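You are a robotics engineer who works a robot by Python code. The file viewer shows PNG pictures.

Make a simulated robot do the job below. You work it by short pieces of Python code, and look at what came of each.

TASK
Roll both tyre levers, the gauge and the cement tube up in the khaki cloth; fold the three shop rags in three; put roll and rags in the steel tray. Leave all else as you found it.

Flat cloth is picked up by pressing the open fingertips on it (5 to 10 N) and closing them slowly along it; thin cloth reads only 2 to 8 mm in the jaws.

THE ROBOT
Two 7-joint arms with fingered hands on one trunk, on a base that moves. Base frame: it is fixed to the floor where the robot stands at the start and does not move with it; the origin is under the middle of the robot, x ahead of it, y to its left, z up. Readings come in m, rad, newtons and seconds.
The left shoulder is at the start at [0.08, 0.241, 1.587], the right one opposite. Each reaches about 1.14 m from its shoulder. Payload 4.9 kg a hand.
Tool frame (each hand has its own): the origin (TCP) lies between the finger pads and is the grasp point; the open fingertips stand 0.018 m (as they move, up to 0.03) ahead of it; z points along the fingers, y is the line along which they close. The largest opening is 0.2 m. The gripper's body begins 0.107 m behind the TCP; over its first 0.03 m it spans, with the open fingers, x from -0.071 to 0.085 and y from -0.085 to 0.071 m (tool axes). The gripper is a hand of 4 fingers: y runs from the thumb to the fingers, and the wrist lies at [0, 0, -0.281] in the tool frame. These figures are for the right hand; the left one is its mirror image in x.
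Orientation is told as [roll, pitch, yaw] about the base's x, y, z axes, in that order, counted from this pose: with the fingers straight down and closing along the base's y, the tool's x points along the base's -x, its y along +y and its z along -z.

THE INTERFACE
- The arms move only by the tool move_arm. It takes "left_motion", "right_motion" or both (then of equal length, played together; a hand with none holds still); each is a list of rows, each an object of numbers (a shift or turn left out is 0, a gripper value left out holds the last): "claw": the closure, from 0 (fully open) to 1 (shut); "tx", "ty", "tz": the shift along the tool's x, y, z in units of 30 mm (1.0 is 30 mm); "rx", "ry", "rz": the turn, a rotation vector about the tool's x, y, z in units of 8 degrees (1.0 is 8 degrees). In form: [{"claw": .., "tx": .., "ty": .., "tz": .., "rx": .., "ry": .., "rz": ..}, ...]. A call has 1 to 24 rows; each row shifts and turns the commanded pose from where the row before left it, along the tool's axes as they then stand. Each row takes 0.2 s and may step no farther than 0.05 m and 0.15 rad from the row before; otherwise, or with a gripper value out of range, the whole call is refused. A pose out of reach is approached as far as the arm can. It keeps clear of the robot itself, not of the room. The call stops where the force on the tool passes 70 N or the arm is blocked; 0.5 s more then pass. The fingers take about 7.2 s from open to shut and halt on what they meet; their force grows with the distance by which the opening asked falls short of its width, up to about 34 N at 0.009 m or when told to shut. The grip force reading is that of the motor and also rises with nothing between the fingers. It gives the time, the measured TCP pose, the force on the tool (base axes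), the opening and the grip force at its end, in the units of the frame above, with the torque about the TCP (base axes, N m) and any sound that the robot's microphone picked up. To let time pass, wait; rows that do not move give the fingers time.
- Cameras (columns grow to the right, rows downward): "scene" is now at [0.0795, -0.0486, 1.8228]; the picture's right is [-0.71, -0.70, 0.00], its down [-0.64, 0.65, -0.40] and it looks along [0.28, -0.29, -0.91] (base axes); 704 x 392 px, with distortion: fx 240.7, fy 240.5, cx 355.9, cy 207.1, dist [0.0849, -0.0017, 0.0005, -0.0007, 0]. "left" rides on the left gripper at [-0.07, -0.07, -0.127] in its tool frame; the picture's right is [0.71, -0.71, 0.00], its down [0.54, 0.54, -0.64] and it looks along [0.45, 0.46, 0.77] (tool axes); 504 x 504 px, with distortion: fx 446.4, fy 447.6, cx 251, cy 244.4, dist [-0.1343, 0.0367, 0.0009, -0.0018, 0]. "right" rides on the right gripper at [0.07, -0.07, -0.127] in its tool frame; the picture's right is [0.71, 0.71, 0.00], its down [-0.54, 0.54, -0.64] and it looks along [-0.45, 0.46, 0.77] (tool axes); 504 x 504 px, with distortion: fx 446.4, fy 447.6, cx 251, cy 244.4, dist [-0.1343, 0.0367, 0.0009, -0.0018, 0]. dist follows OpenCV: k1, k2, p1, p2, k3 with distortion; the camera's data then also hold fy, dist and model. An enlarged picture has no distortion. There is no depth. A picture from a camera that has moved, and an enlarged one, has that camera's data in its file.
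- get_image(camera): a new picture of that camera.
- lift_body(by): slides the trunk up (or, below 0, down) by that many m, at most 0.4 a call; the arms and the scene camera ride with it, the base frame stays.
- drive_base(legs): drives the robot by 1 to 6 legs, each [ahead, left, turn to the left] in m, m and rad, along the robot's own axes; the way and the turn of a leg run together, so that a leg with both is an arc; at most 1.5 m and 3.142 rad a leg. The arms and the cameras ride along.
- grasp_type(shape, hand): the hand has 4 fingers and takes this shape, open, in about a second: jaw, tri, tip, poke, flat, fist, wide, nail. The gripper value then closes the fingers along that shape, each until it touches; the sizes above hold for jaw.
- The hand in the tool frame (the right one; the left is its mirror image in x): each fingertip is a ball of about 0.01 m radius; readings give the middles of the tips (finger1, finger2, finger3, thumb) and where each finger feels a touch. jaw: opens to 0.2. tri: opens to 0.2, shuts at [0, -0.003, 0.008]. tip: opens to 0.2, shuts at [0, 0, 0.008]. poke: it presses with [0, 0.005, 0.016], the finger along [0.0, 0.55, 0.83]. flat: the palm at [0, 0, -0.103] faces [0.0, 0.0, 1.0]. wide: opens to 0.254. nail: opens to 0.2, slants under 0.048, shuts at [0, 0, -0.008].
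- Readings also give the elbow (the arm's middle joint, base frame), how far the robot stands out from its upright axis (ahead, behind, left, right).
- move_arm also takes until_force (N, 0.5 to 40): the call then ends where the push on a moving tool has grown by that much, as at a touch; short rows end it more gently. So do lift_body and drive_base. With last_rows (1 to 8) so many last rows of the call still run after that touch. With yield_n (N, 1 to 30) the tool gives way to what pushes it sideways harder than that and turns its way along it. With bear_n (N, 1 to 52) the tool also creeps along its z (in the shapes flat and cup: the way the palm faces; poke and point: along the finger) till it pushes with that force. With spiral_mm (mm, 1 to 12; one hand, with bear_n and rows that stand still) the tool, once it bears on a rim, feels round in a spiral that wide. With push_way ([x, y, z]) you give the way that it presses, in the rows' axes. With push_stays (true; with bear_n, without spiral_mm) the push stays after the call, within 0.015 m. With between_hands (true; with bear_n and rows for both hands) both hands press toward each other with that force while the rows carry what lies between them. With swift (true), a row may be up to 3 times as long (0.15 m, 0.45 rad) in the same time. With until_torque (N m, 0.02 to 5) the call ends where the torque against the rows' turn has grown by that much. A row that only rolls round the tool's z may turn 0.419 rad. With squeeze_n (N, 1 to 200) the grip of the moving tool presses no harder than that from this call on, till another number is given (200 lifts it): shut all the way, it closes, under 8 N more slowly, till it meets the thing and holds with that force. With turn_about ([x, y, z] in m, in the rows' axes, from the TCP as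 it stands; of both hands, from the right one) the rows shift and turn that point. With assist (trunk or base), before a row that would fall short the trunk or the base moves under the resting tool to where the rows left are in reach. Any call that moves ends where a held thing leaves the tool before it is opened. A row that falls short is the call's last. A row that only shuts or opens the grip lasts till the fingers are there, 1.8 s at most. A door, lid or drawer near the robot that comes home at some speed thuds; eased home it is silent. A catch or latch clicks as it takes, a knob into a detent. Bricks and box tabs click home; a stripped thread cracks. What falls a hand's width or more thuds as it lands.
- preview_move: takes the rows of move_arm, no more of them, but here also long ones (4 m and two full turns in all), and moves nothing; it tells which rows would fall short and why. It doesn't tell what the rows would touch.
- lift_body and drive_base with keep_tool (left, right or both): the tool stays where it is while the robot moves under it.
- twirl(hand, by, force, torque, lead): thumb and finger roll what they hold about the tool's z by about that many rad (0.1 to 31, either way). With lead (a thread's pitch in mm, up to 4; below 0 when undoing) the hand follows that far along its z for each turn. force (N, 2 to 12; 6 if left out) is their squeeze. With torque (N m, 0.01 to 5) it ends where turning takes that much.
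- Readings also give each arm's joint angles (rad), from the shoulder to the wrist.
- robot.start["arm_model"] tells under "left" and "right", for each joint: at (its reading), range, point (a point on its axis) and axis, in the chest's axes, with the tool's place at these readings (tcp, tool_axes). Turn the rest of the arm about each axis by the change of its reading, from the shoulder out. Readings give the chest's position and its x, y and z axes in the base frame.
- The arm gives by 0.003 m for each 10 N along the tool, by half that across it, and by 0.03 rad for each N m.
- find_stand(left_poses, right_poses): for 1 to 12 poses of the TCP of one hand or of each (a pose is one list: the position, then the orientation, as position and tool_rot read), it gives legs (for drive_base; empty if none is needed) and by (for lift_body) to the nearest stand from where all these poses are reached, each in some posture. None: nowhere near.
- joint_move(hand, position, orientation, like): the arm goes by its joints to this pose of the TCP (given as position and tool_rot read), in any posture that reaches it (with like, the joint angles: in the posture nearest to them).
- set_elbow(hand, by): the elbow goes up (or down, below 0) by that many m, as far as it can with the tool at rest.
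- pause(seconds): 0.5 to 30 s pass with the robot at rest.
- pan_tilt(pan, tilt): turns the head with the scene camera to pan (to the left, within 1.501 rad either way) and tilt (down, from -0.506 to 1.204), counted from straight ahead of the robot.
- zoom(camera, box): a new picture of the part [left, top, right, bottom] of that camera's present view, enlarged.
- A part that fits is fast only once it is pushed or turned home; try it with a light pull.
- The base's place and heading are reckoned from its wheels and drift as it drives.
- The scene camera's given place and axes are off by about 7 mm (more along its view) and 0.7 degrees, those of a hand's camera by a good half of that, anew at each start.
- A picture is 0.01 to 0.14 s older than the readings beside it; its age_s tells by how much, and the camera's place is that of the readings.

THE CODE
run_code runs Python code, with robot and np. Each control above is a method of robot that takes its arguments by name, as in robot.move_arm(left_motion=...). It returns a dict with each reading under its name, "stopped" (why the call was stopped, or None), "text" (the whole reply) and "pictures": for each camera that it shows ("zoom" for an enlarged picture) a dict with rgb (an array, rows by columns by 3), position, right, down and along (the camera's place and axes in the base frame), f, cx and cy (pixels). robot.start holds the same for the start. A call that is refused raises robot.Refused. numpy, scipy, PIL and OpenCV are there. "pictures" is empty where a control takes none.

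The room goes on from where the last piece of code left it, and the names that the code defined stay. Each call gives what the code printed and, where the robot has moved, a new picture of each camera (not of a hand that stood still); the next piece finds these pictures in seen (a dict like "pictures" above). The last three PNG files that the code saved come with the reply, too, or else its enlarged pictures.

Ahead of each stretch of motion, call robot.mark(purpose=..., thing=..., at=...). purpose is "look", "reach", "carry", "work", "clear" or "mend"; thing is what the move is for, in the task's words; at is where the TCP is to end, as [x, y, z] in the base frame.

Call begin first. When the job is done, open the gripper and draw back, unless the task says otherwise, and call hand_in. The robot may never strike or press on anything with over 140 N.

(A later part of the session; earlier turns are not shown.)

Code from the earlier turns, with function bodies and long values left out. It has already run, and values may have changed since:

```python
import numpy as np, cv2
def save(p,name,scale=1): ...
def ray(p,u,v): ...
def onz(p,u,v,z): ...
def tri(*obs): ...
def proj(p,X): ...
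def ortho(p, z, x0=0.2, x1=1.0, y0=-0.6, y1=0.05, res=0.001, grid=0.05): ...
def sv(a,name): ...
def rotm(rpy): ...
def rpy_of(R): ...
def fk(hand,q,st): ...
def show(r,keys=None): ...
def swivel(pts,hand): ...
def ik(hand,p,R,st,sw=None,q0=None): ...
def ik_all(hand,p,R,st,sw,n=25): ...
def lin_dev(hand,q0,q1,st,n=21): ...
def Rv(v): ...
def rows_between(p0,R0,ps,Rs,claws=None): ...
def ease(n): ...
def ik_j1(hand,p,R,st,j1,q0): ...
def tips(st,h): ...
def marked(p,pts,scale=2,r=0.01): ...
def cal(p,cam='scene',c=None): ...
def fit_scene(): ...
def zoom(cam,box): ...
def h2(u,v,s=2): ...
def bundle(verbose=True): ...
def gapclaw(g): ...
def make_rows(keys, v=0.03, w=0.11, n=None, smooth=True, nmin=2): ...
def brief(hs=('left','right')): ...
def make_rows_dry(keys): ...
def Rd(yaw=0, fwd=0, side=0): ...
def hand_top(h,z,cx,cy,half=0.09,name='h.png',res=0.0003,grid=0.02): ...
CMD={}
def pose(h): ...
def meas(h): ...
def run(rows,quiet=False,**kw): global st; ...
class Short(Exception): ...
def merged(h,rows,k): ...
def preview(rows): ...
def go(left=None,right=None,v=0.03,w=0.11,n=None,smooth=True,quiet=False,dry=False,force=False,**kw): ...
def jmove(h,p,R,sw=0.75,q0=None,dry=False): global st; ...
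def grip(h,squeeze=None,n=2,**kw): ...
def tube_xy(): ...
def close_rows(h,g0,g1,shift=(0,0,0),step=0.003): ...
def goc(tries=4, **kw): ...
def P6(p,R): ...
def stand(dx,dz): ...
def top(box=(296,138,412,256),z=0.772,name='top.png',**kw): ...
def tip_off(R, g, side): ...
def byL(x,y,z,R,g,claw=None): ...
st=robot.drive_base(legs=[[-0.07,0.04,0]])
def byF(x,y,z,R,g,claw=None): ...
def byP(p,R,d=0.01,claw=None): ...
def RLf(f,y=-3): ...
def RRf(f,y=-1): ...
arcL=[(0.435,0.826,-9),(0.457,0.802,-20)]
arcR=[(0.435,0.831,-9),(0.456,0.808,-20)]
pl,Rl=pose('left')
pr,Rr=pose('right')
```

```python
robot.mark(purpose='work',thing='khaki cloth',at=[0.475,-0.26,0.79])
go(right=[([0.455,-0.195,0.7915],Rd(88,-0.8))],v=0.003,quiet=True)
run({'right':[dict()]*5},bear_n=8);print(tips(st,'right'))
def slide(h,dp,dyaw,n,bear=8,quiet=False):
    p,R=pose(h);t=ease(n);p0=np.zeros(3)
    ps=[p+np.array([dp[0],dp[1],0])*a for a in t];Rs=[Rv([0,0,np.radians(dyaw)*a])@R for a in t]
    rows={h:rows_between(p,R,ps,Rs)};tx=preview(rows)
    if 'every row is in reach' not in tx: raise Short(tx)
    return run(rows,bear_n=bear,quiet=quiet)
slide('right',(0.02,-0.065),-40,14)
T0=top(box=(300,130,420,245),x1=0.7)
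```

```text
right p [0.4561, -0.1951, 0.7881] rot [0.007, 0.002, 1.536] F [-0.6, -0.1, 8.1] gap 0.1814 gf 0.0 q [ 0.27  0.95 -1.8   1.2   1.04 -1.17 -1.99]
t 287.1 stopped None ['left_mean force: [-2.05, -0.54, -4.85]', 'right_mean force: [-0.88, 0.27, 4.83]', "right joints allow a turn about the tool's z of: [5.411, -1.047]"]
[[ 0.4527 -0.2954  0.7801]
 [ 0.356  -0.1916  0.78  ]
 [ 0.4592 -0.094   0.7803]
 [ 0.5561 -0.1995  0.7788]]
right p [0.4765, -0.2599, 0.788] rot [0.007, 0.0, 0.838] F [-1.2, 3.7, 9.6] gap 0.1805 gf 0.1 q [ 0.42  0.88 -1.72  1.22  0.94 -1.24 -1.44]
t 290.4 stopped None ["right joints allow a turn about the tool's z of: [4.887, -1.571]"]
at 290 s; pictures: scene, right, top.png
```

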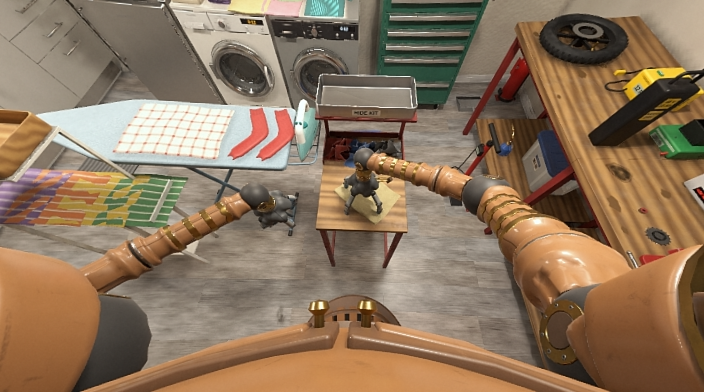

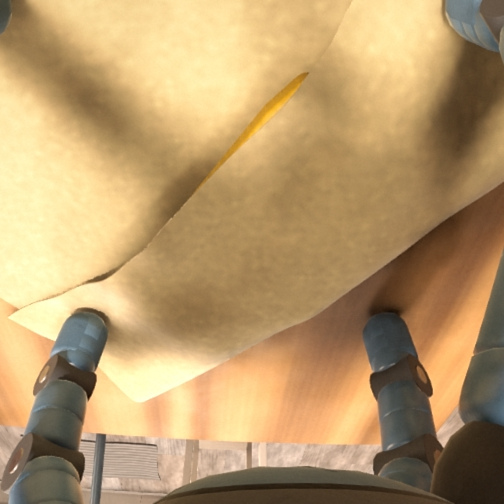

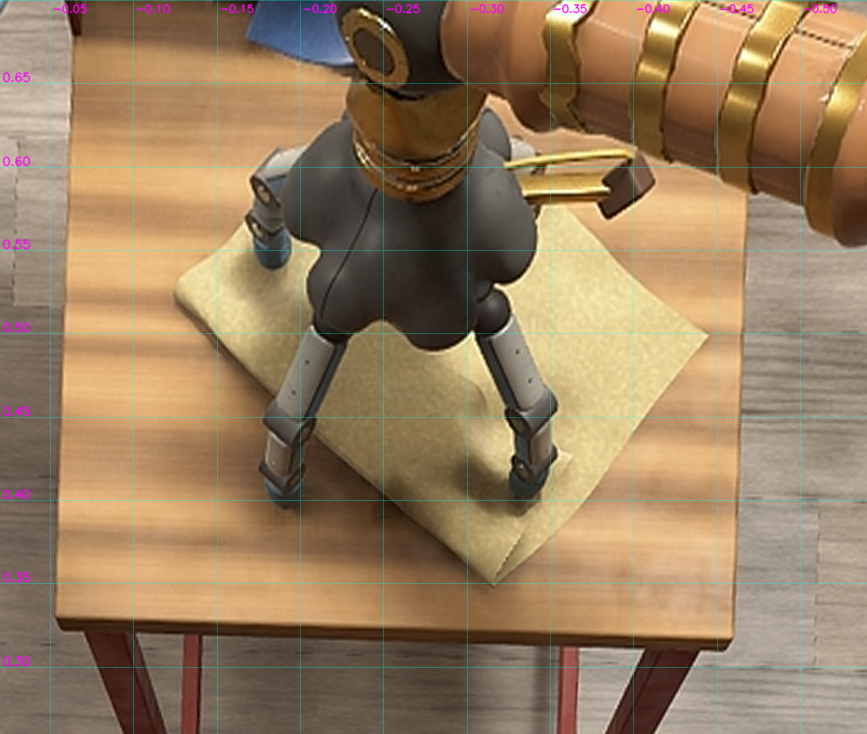

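```python
slide('right',(0.018,0.015),-140,24)
T0=top(box=(300,130,420,245),x1=0.7)
```

```text
right p [0.4943, -0.245, 0.7882] rot [0.002, 0.0, -1.6] F [-2.1, 0.3, 8.1] gap 0.1807 gf 0.1 q [ 0.27  0.6  -1.13  1.14  0.54 -1.44  0.74]
t 295.7 stopped None ["right joints allow a turn about the tool's z of: [2.443, -4.014]"]
at 296 s; pictures: scene, right, top.png
```

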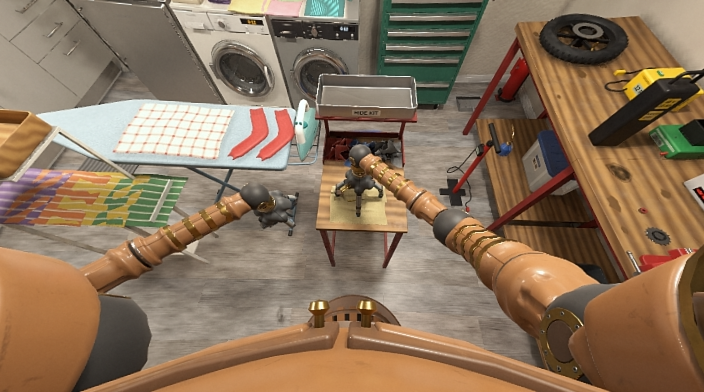

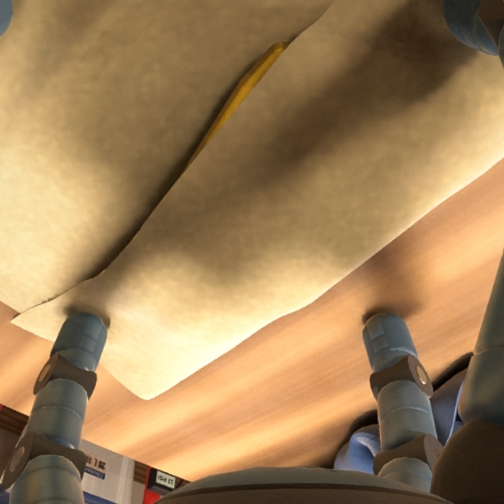

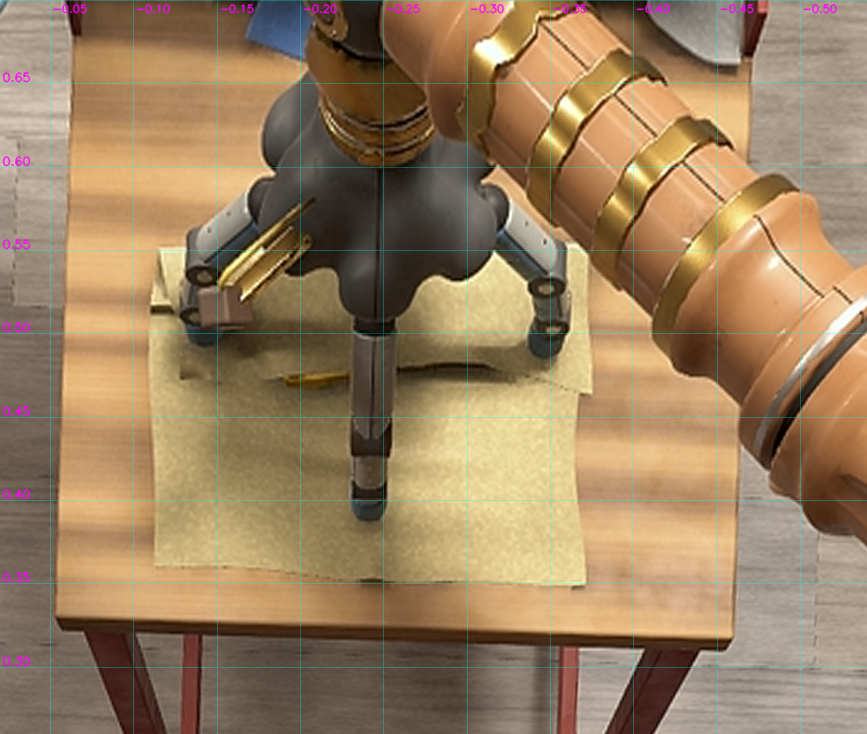

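```python
slide('right',(-0.052,0.02),0.7,10)
robot.mark(purpose='reach',thing='khaki cloth',at=[0.31,-0.31,0.82])
p,R=meas('right');CMD['right']=(p,R)
go(right=[(p+[0,0,0.04],None),([0.40,-0.28,0.875],Rd(-25,10),0.42),([0.33,-0.32,0.85],Rd(44,30),gapclaw(0.066))],v=0.02,w=0.12)
T0=top(box=(300,130,420,245),x1=0.7)
```

```text
right p [0.4428, -0.225, 0.7881] rot [0.004, 0.002, -1.597] F [2.1, -1.3, 8.7] gap 0.1805 gf 0.0 q [ 0.33  0.5  -1.17  1.3   0.45 -1.5   0.8 ]
t 298.1 stopped None ["right joints allow a turn about the tool's z of: [2.443, -4.189]"]
right p [0.3285, -0.3203, 0.8471] rot [-0.373, -0.365, 0.841] F [0.8, 2.5, 1.2] gap 0.0696 gf 0.0 q [ 0.86  0.97 -2.36  2.01  0.12 -1.31 -0.63]
t 304.3 stopped None ["right joints allow a turn about the tool's z of: [4.538, -2.967]"]
at 304 s; pictures: scene, right, top.png
```

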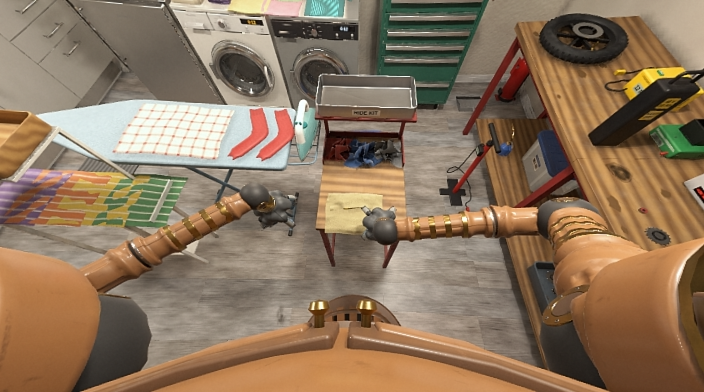

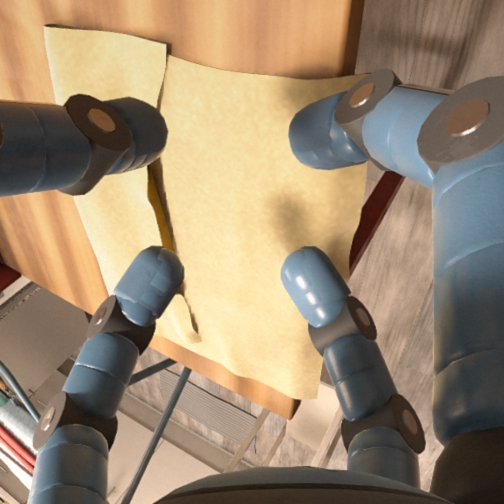

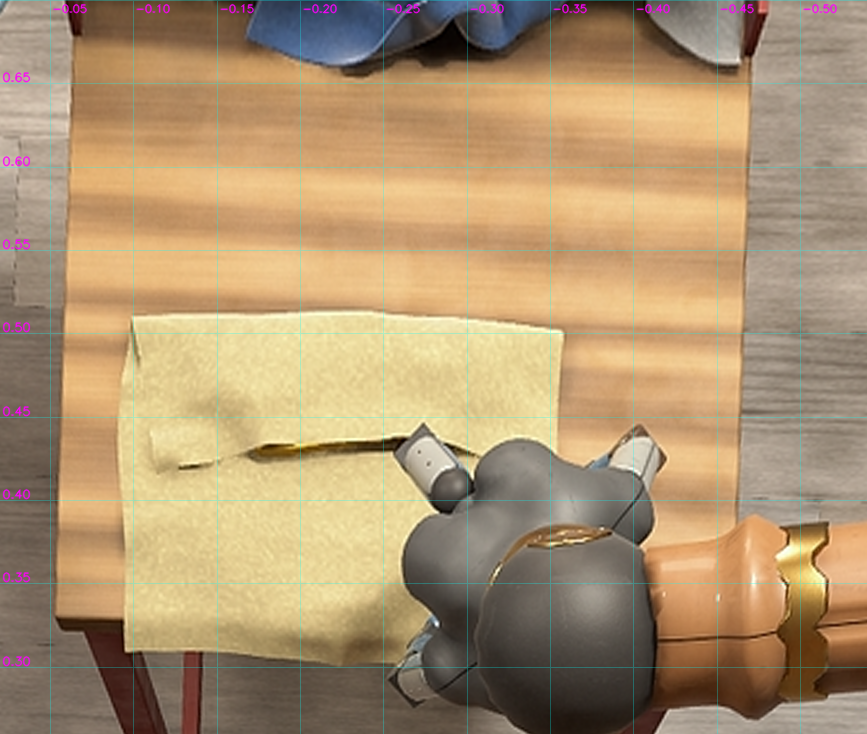

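```python
def xe(y): return 0.3285+0.034*(y+0.056)
RL=Rv([0,0,np.radians(-2.5)])@Rd(135,45);RR=Rv([0,0,np.radians(-1.5)])@Rd(45,45)
yl,yr=-0.137,-0.310;xl,xr=xe(yl),xe(yr);g=0.066
KL=[([0.32,-0.07,0.835],Rd(135,30)),byL(xl-0.038,yl,0.785,RL,g),byL(xl-0.037,yl,0.742,RL,g),byL(xl-0.012,yl,0.7415,RL,g)]
KR=[([0.31,-0.315,0.83],Rd(44,38)),byL(xr-0.040,yr,0.785,RR,g),byL(xr-0.039,yr,0.742,RR,g),byL(xr-0.012,yr,0.7415,RR,g)]
go(left=KL,right=KR,v=0.014,w=0.1)
print(tips(st,'left'),tips(st,'right'))
zr=zoom('right',(150,40,400,330));sv(marked(zr,tips(st,'right'),1.5),'r.png')
zl=zoom('left',(100,40,350,330));sv(marked(zl,tips(st,'left'),1.5),'l.png')
```

```text
left p [0.3289, -0.1384, 0.7687] rot [-0.621, 0.522, 2.138] F [-2.4, 0.5, -2.6] gap 0.0636 gf 0.1 q [ 1.03  0.7  -2.5   1.76 -0.43 -1.18 -0.63]
right p [0.323, -0.3105, 0.7684] rot [-0.607, -0.518, 0.929] F [-0.8, 1.9, 0.7] gap 0.0662 gf 0.0 q [ 0.83  0.79 -2.51  1.77 -0.33 -1.31 -0.42]
t 310.0 stopped None ["left joints allow a turn about the tool's z of: [2.793, -3.84]", "right joints allow a turn about the tool's z of: [3.84, -2.793]"]
[[ 0.3144 -0.1073  0.7413]
 [ 0.3129 -0.1669  0.7411]
 [ 0.354  -0.1696  0.7846]
 [ 0.3577 -0.1102  0.7833]] [[ 0.3072 -0.3404  0.7419]
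 [ 0.3075 -0.2805  0.7413]
 [ 0.3511 -0.2806  0.7843]
 [ 0.3495 -0.3414  0.784 ]]
at 310 s; pictures: scene, right, left, r.png, l.png
```

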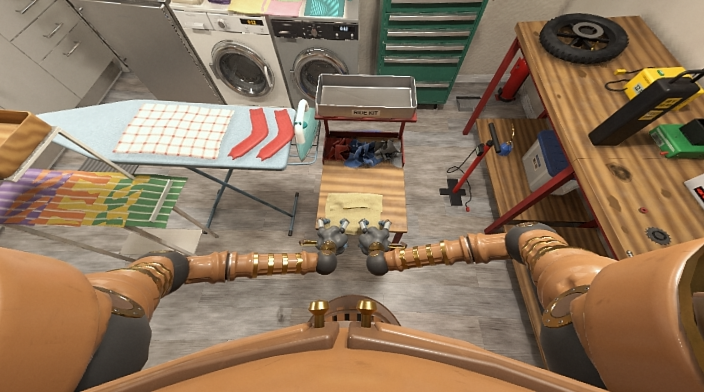

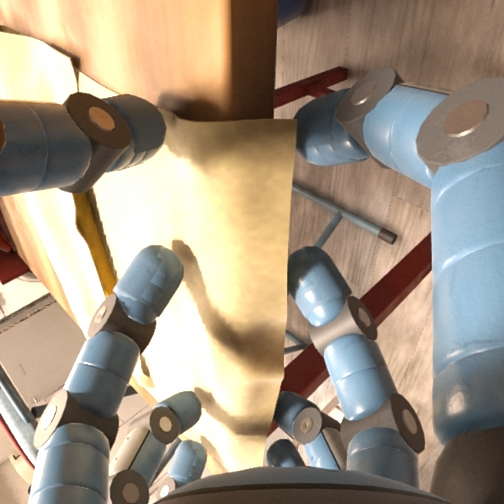

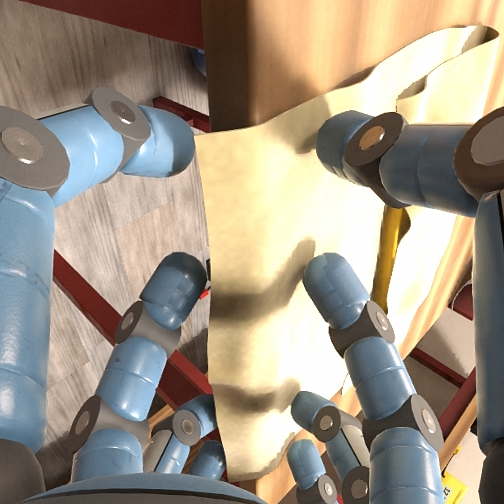

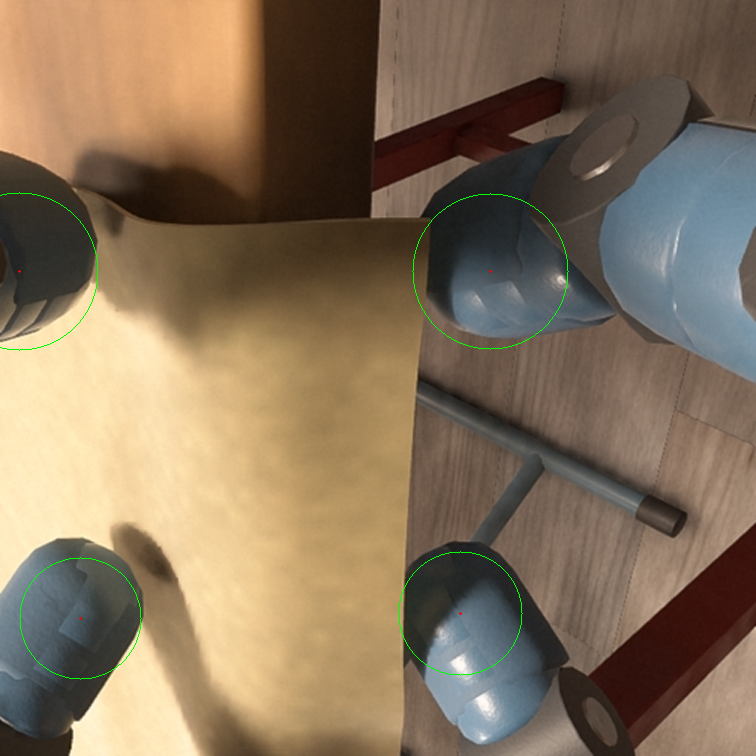

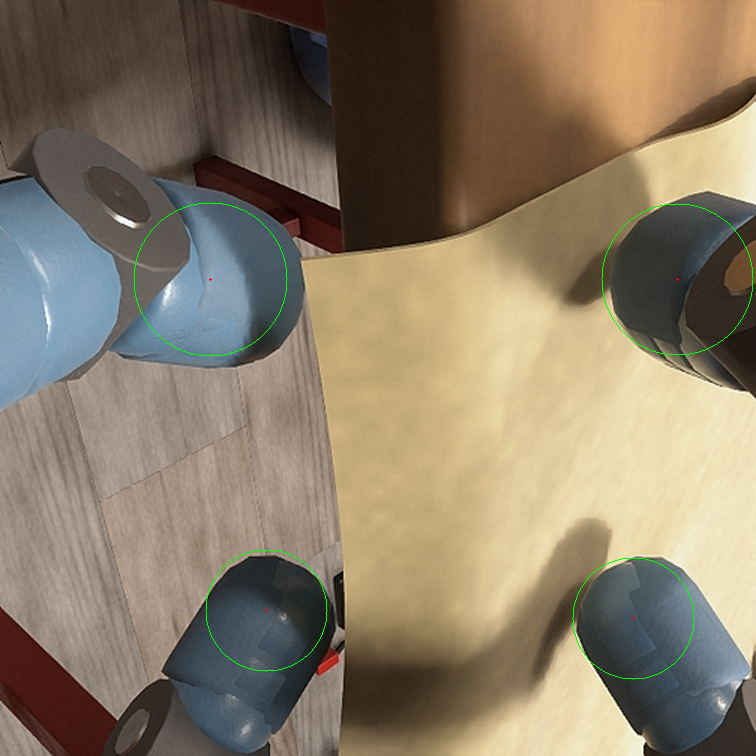

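```python
robot.mark(purpose='work',thing='khaki cloth',at=[0.325,-0.31,0.8])
goc(left=[byL(xl-0.012,yl,0.753,RL,0.064),byL(xl-0.012,yl,0.764,RL,0.058),byL(xl-0.009,yl,0.775,RL,0.048)],
    right=[byL(xr-0.013,yr,0.751,RR,0.064),byL(xr-0.0145,yr,0.762,RR,0.058),byL(xr-0.011,yr,0.774,RR,0.048)],v=0.004)
zr=zoom('right',(150,60,380,330));sv(marked(zr,tips(st,'right'),1.5),'r.png')
zl=zoom('left',(120,60,350,330));sv(marked(zl,tips(st,'left'),1.5),'l.png')
```

```text
left p [0.3274, -0.1385, 0.7975] rot [-0.621, 0.522, 2.138] F [-3.3, -0.6, -1.8] gap 0.0509 gf 0.0 q [ 1.03  0.74 -2.5   1.84 -0.4  -1.23 -0.66]
right p [0.3193, -0.3103, 0.7965] rot [-0.607, -0.518, 0.929] F [-1.0, 2.9, -1.0] gap 0.0485 gf 0.0 q [ 0.84  0.83 -2.51  1.85 -0.31 -1.36 -0.44]
t 312.2 stopped None ["left joints allow a turn about the tool's z of: [2.793, -3.84]", "right joints allow a turn about the tool's z of: [3.84, -2.793]"]
at 312 s; pictures: scene, right, left, r.png, l.png
```

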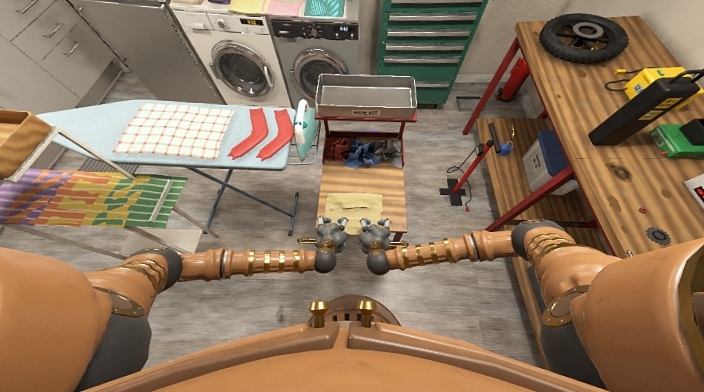

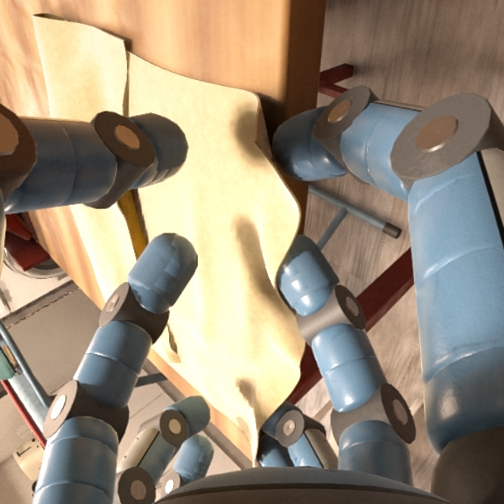

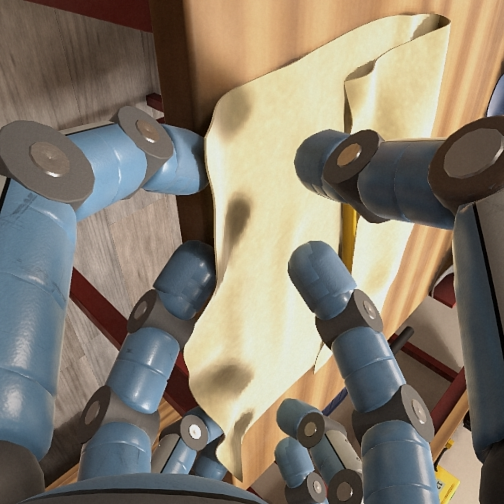

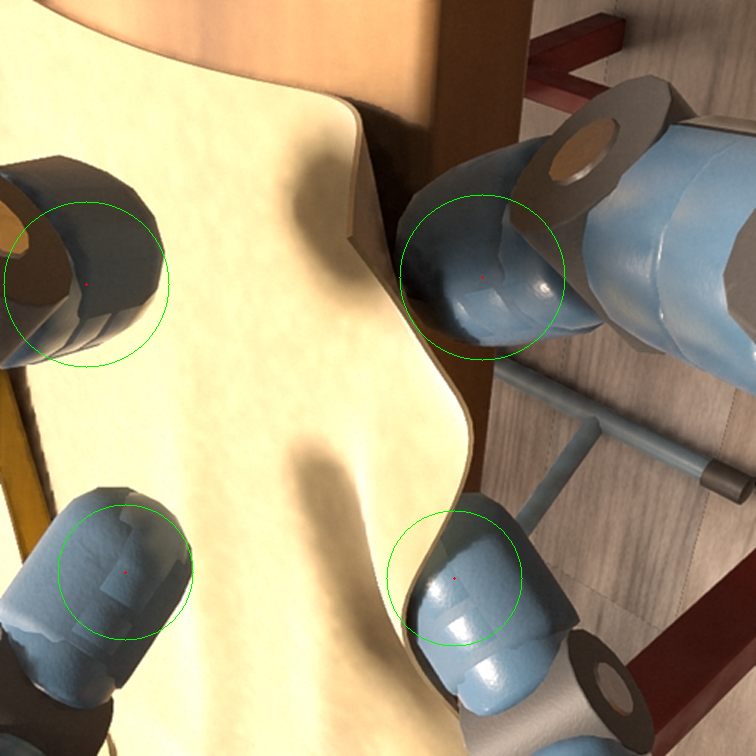

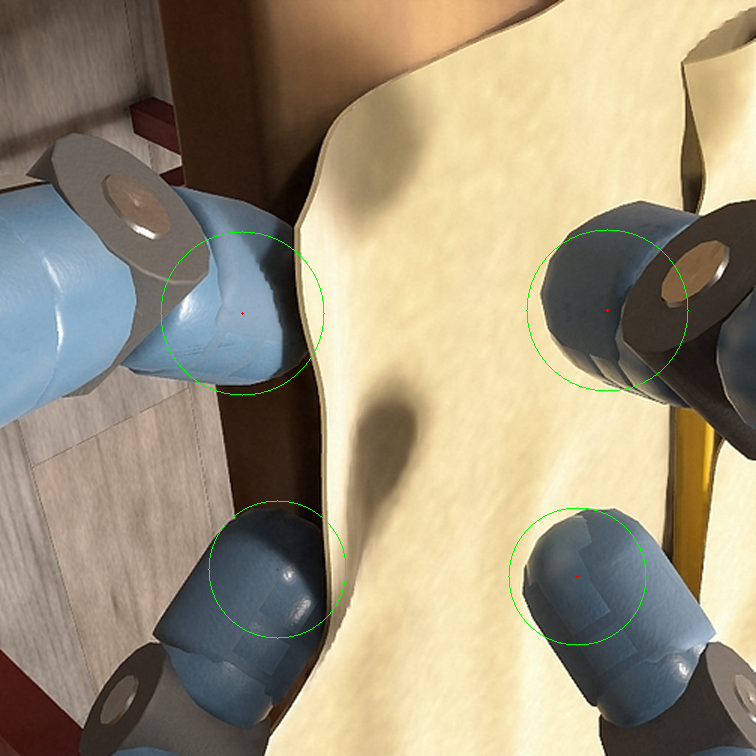

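```python
goc(left=[byL(xl-0.004,yl,0.780,RL,0.036),byL(xl+0.001,yl,0.784,RL,0.022)],right=[byL(xr-0.007,yr,0.780,RR,0.036),byL(xr-0.003,yr,0.784,RR,0.022)],v=0.003,squeeze_n=10,quiet=True)
grip(['left','right'],10,n=3);print(st['left_fingertips'],st['right_fingertips'])
def dpin(h): return float(np.mean(np.array(st[h+'_fingertips'])[:,2]))
dl,dr=dpin('left'),dpin('right')
arcL=[(0.345,0.83,34),(0.385,0.868,20),(0.44,0.895,3)]
arcR=[(0.338,0.83,34),(0.38,0.868,20),(0.437,0.897,3)]
go(left=[byP([x,-0.136,z],RLf(f,-2.5),dl) for x,z,f in arcL],right=[byP([x,-0.311,z],RRf(f,-1.5),dr) for x,z,f in arcR],v=0.01,w=0.06)
```

```text
left p [0.3307, -0.1386, 0.7997] rot [-0.621, 0.524, 2.138] F [-2.9, -1.4, -1.4] gap 0.0 gf 10.6 q [ 1.03  0.74 -2.49  1.84 -0.4  -1.23 -0.67]
right p [0.3211, -0.3101, 0.7996] rot [-0.607, -0.518, 0.929] F [-0.8, 3.8, -0.7] gap 0.0 gf 10.2 q [ 0.84  0.83 -2.5   1.86 -0.3  -1.36 -0.44]
t 316.9 stopped None ['left_mean force: [-2.92, -1.22, -1.44]', 'right_mean force: [-0.74, 3.89, -0.68]', "left joints allow a turn about the tool's z of: [2.793, -4.014]", "right joints allow a turn about the tool's z of: [3.84, -2.793]"]
[[-0.0124, 0.0012, 0.0111], [-0.0006, 0.0106, 0.0126], [0.0113, -0.0012, 0.0131], [0.0003, -0.009, 0.011]] [[0.0123, 0.0023, 0.0122], [0.0015, 0.0113, 0.0117], [-0.0102, -0.0011, 0.0131], [0.0, -0.0096, 0.012]]
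left p [0.4396, -0.1379, 0.9065] rot [-0.035, 0.037, 2.309] F [-1.1, 0.5, -5.2] gap 0.0 gf 10.3 q [ 0.68  0.93 -1.75  1.69  0.86 -1.47 -1.31]
right p [0.4375, -0.3109, 0.9088] rot [-0.03, -0.03, 0.763] F [-0.5, 1.0, 0.0] gap 0.0 gf 10.3 q [ 0.65  1.1  -1.89  1.7   1.   -1.34 -1.13]
t 321.3 stopped None ["left joints allow a turn about the tool's z of: [1.92, -4.887]", "right joints allow a turn about the tool's z of: [4.887, -2.094]"]
at 321 s; pictures: scene, right, left
```

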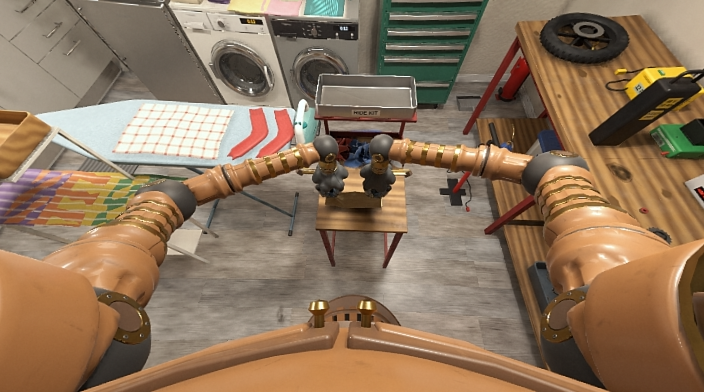

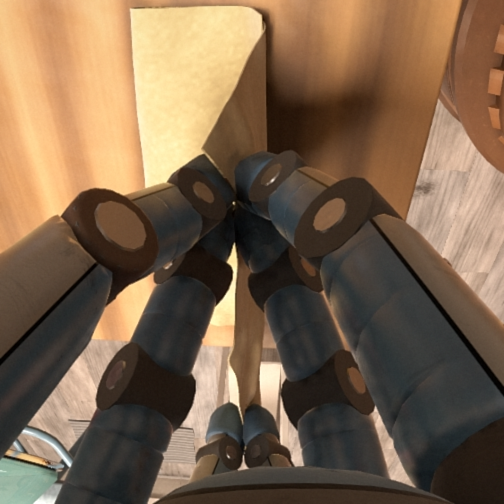

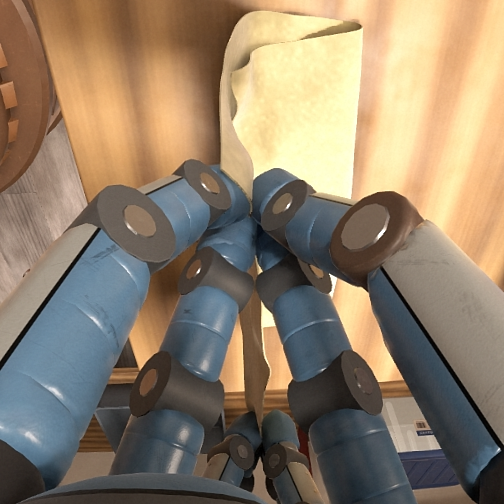

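```python
go(left=[byP([0.455,-0.136,0.908],RLf(3,-2.5),dl),byP([0.475,-0.136,0.912],RLf(2,-2.5),dl)],right=[byP([0.452,-0.311,0.91],RRf(3,-1.5),dr),byP([0.472,-0.311,0.914],RRf(2,-1.5),dr)],v=0.006)
zl=zoom('left',(150,0,400,220));save(zl,'l.png',1.5)
zr=zoom('right',(80,0,330,220));save(zr,'r.png',1.5)
save(zoom('scene',(318,180,392,222)),'s.png',1.5)
```

```text
left p [0.4747, -0.1375, 0.9244] rot [-0.028, 0.031, 2.309] F [-3.6, -0.1, -5.5] gap 0.0 gf 10.2 q [ 0.62  0.96 -1.68  1.61  0.92 -1.48 -1.36]
right p [0.4722, -0.3105, 0.9255] rot [-0.023, -0.021, 0.763] F [-2.2, 0.4, 0.9] gap 0.0 gf 9.7 q [ 0.61  1.12 -1.83  1.62  1.06 -1.35 -1.19]
t 323.6 stopped None ["left joints allow a turn about the tool's z of: [1.745, -5.061]", "right joints allow a turn about the tool's z of: [4.887, -1.92]"]
at 324 s; pictures: scene, right, left, l.png, r.png, s.png
```

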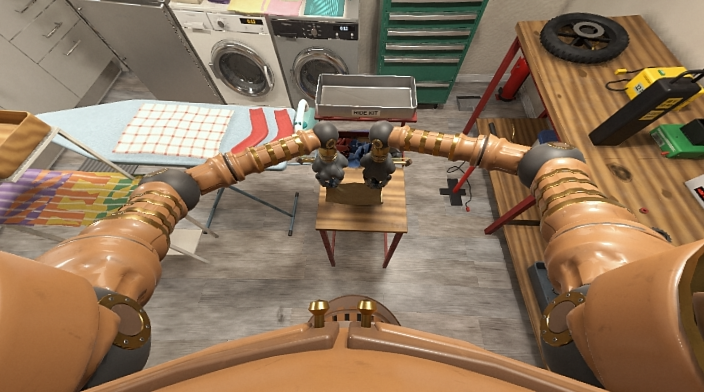

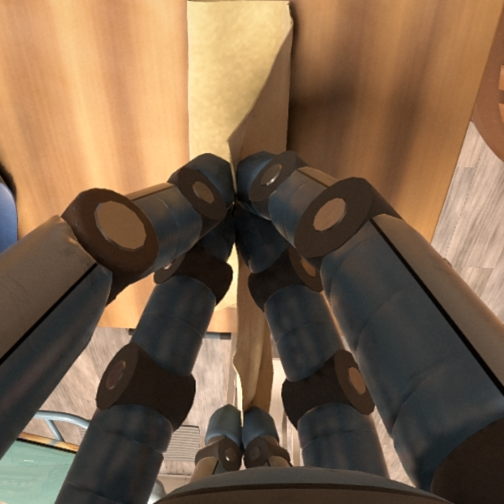

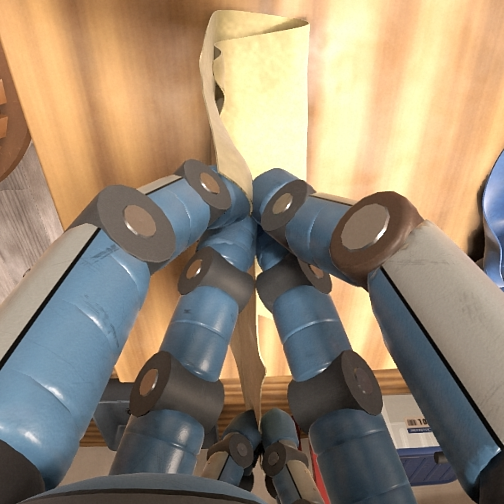

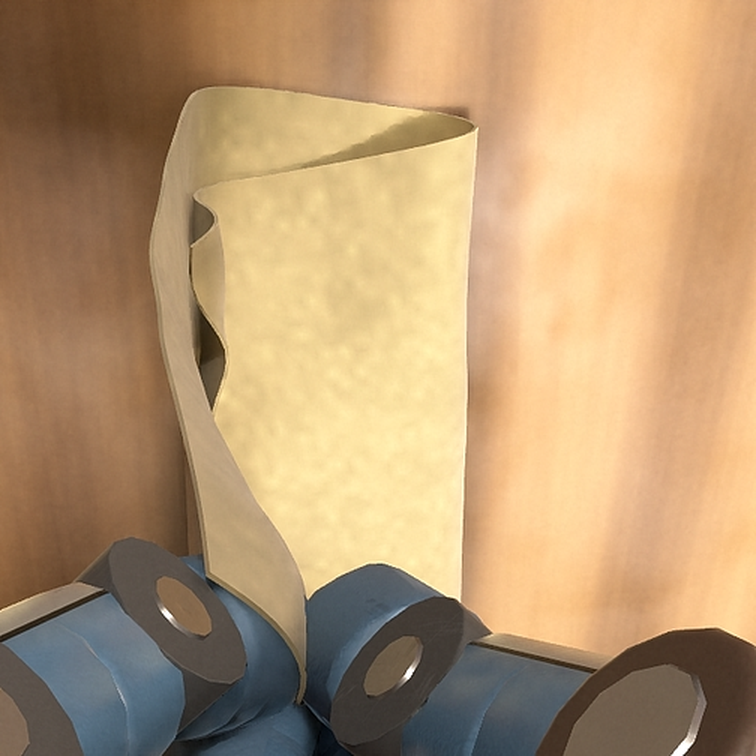

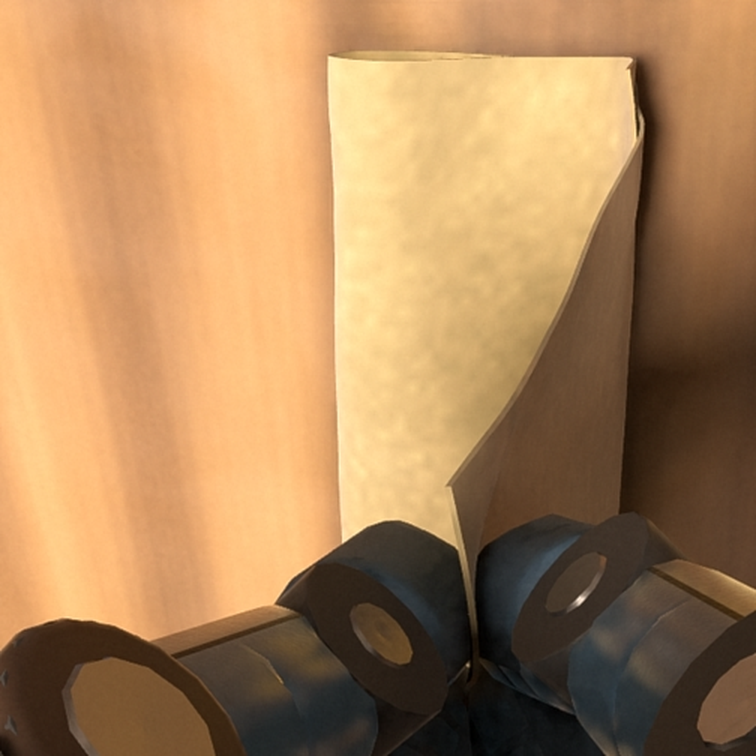

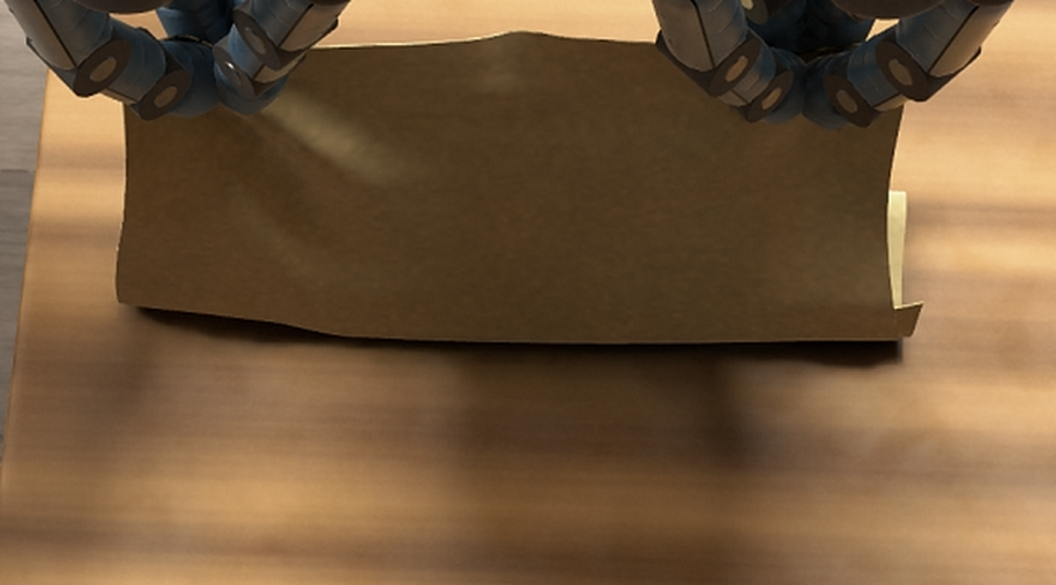

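```python
import inspect
p=zoom('scene',(300,110,440,250))
save(p,'z1.png',1)
```

```text
at 324 s; pictures: z1.png
```

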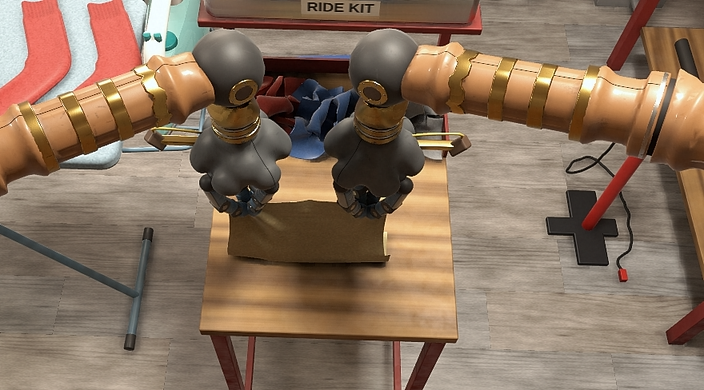

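```python
pl=cal(robot.get_image(camera='left')['pictures']['left'],'left');pr=cal(robot.get_image(camera='right')['pictures']['right'],'right')
sv(np.hstack([pl['rgb'],pr['rgb']]),'h.png')
print(dl,dr,pose('left')[0],pose('right')[0])
```

```text
0.011949999999999999 0.01225 [ 0.4746 -0.136   0.9239] [ 0.4716 -0.311   0.9262]
at 324 s; pictures: h.png
```

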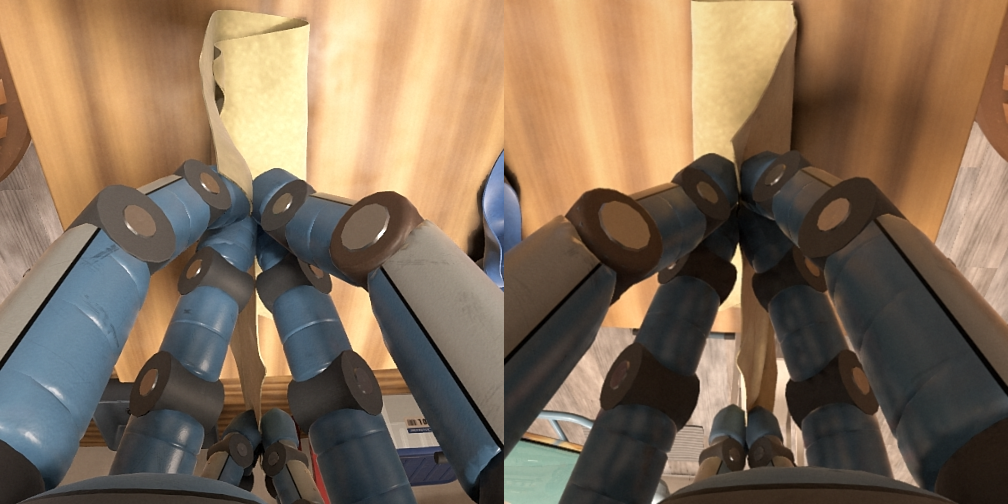

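```python
robot.mark(purpose='work',thing='khaki cloth',at=[0.558,-0.136,0.803])
path=[(0.508,0.893,2),(0.543,0.847,3),(0.559,0.791,4)]
L=[byP((x+0.002,-0.136,z),RLf(f,-2.5),dl) for x,z,f in path]
Rr=[byP((x-0.002,-0.311,z),RRf(f,-1.5),dr) for x,z,f in path]
go(left=L,right=Rr,v=0.016,dry=True)
goc(left=L,right=Rr,v=0.016)
```

```text
rows 11 every row is in reach
left fingertips at the last pose, as now bent (base frame): [[0.551, -0.129, 0.792], [0.553, -0.144, 0.79], [0.569, -0.145, 0.791], [0.568, -0.131, 0.793]]
right fingertips at the last pose, as now bent (base frame): [[0.547, -0.317, 0.789], [0.548, -0.304, 0.789], [0.564, -0.303, 0.789], [0.564, -0.318, 0.79]]
left p [0.5606, -0.1377, 0.803] rot [-0.049, 0.049, 2.307] F [-1.0, 0.3, -1.7] gap 0.0 gf 9.6 q [ 0.38  0.91 -1.61  1.07  0.93 -1.19 -1.59]
right p [0.5555, -0.3107, 0.8017] rot [-0.042, -0.04, 0.766] F [0.8, 1.8, 1.4] gap 0.0 gf 9.8 q [ 0.39  1.   -1.78  1.09  1.06 -1.12 -1.45]
t 326.5 stopped None ["left joints allow a turn about the tool's z of: [1.396, -5.061]", "right joints allow a turn about the tool's z of: [4.887, -1.571]"]
at 327 s; pictures: scene, right, left
```

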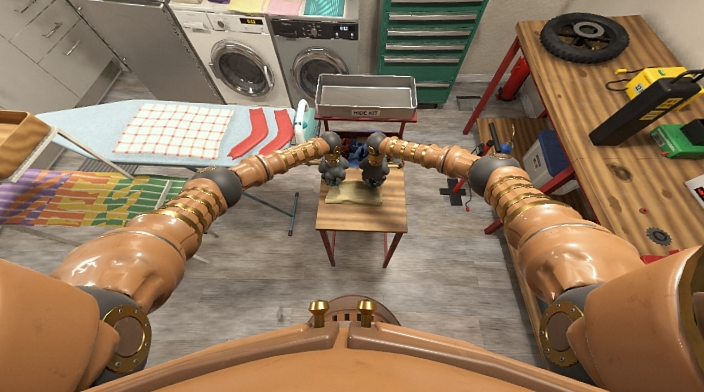

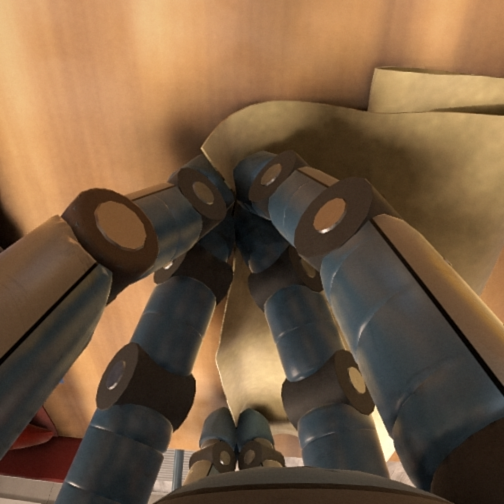

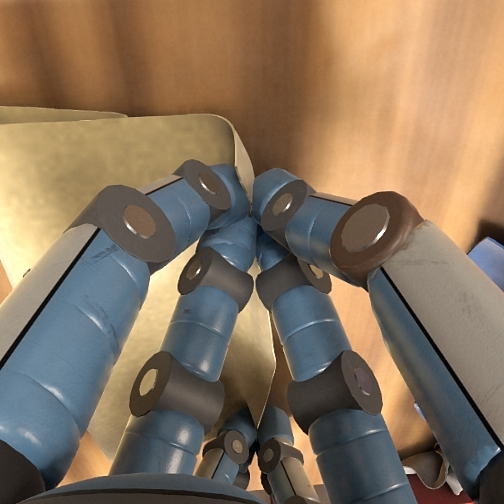

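```python
robot.mark(purpose='clear',thing='khaki cloth',at=[0.57,-0.13,0.87])
c=gapclaw(0.03)
L=[((0.565,-0.136,0.802),RLf(4,-2.5),c),((0.592,-0.136,0.806),RLf(7,-2.5),c),((0.592,-0.13,0.835),RLf(9,-2.5),c),((0.575,-0.11,0.88),RLf(10,-2.5),c)]
Rr=[((0.560,-0.311,0.801),RRf(4,-1.5),c),((0.587,-0.311,0.805),RRf(7,-1.5),c),((0.587,-0.315,0.835),RRf(9,-1.5),c),((0.57,-0.32,0.88),RRf(10,-1.5),c)]
go(left=L,right=Rr,v=0.016,dry=True)
goc(left=L,right=Rr,v=0.016)
p=top(box=(300,130,420,245));save(p,'z1.png',1)
```

```text
rows 12 every row is in reach
left fingertips at the last pose, as now bent (base frame): [[0.567, -0.101, 0.868], [0.569, -0.116, 0.866], [0.585, -0.117, 0.869], [0.583, -0.104, 0.871]]
right fingertips at the last pose, as now bent (base frame): [[0.563, -0.327, 0.867], [0.564, -0.313, 0.867], [0.58, -0.313, 0.869], [0.579, -0.327, 0.87]]
left p [0.5746, -0.1096, 0.8796] rot [-0.124, 0.124, 2.302] F [-1.5, -1.8, -2.9] gap 0.0312 gf 0.0 q [ 0.55  0.96 -1.64  1.34  0.85 -1.26 -1.5 ]
right p [0.5697, -0.3204, 0.88] rot [-0.127, -0.129, 0.765] F [0.4, 2.1, -0.8] gap 0.0307 gf 0.1 q [ 0.52  1.09 -1.81  1.36  0.96 -1.17 -1.29]
t 330.0 stopped None ["left joints allow a turn about the tool's z of: [1.745, -5.061]", "right joints allow a turn about the tool's z of: [4.887, -1.92]"]
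at 330 s; pictures: scene, right, left, top.png, z1.png
```

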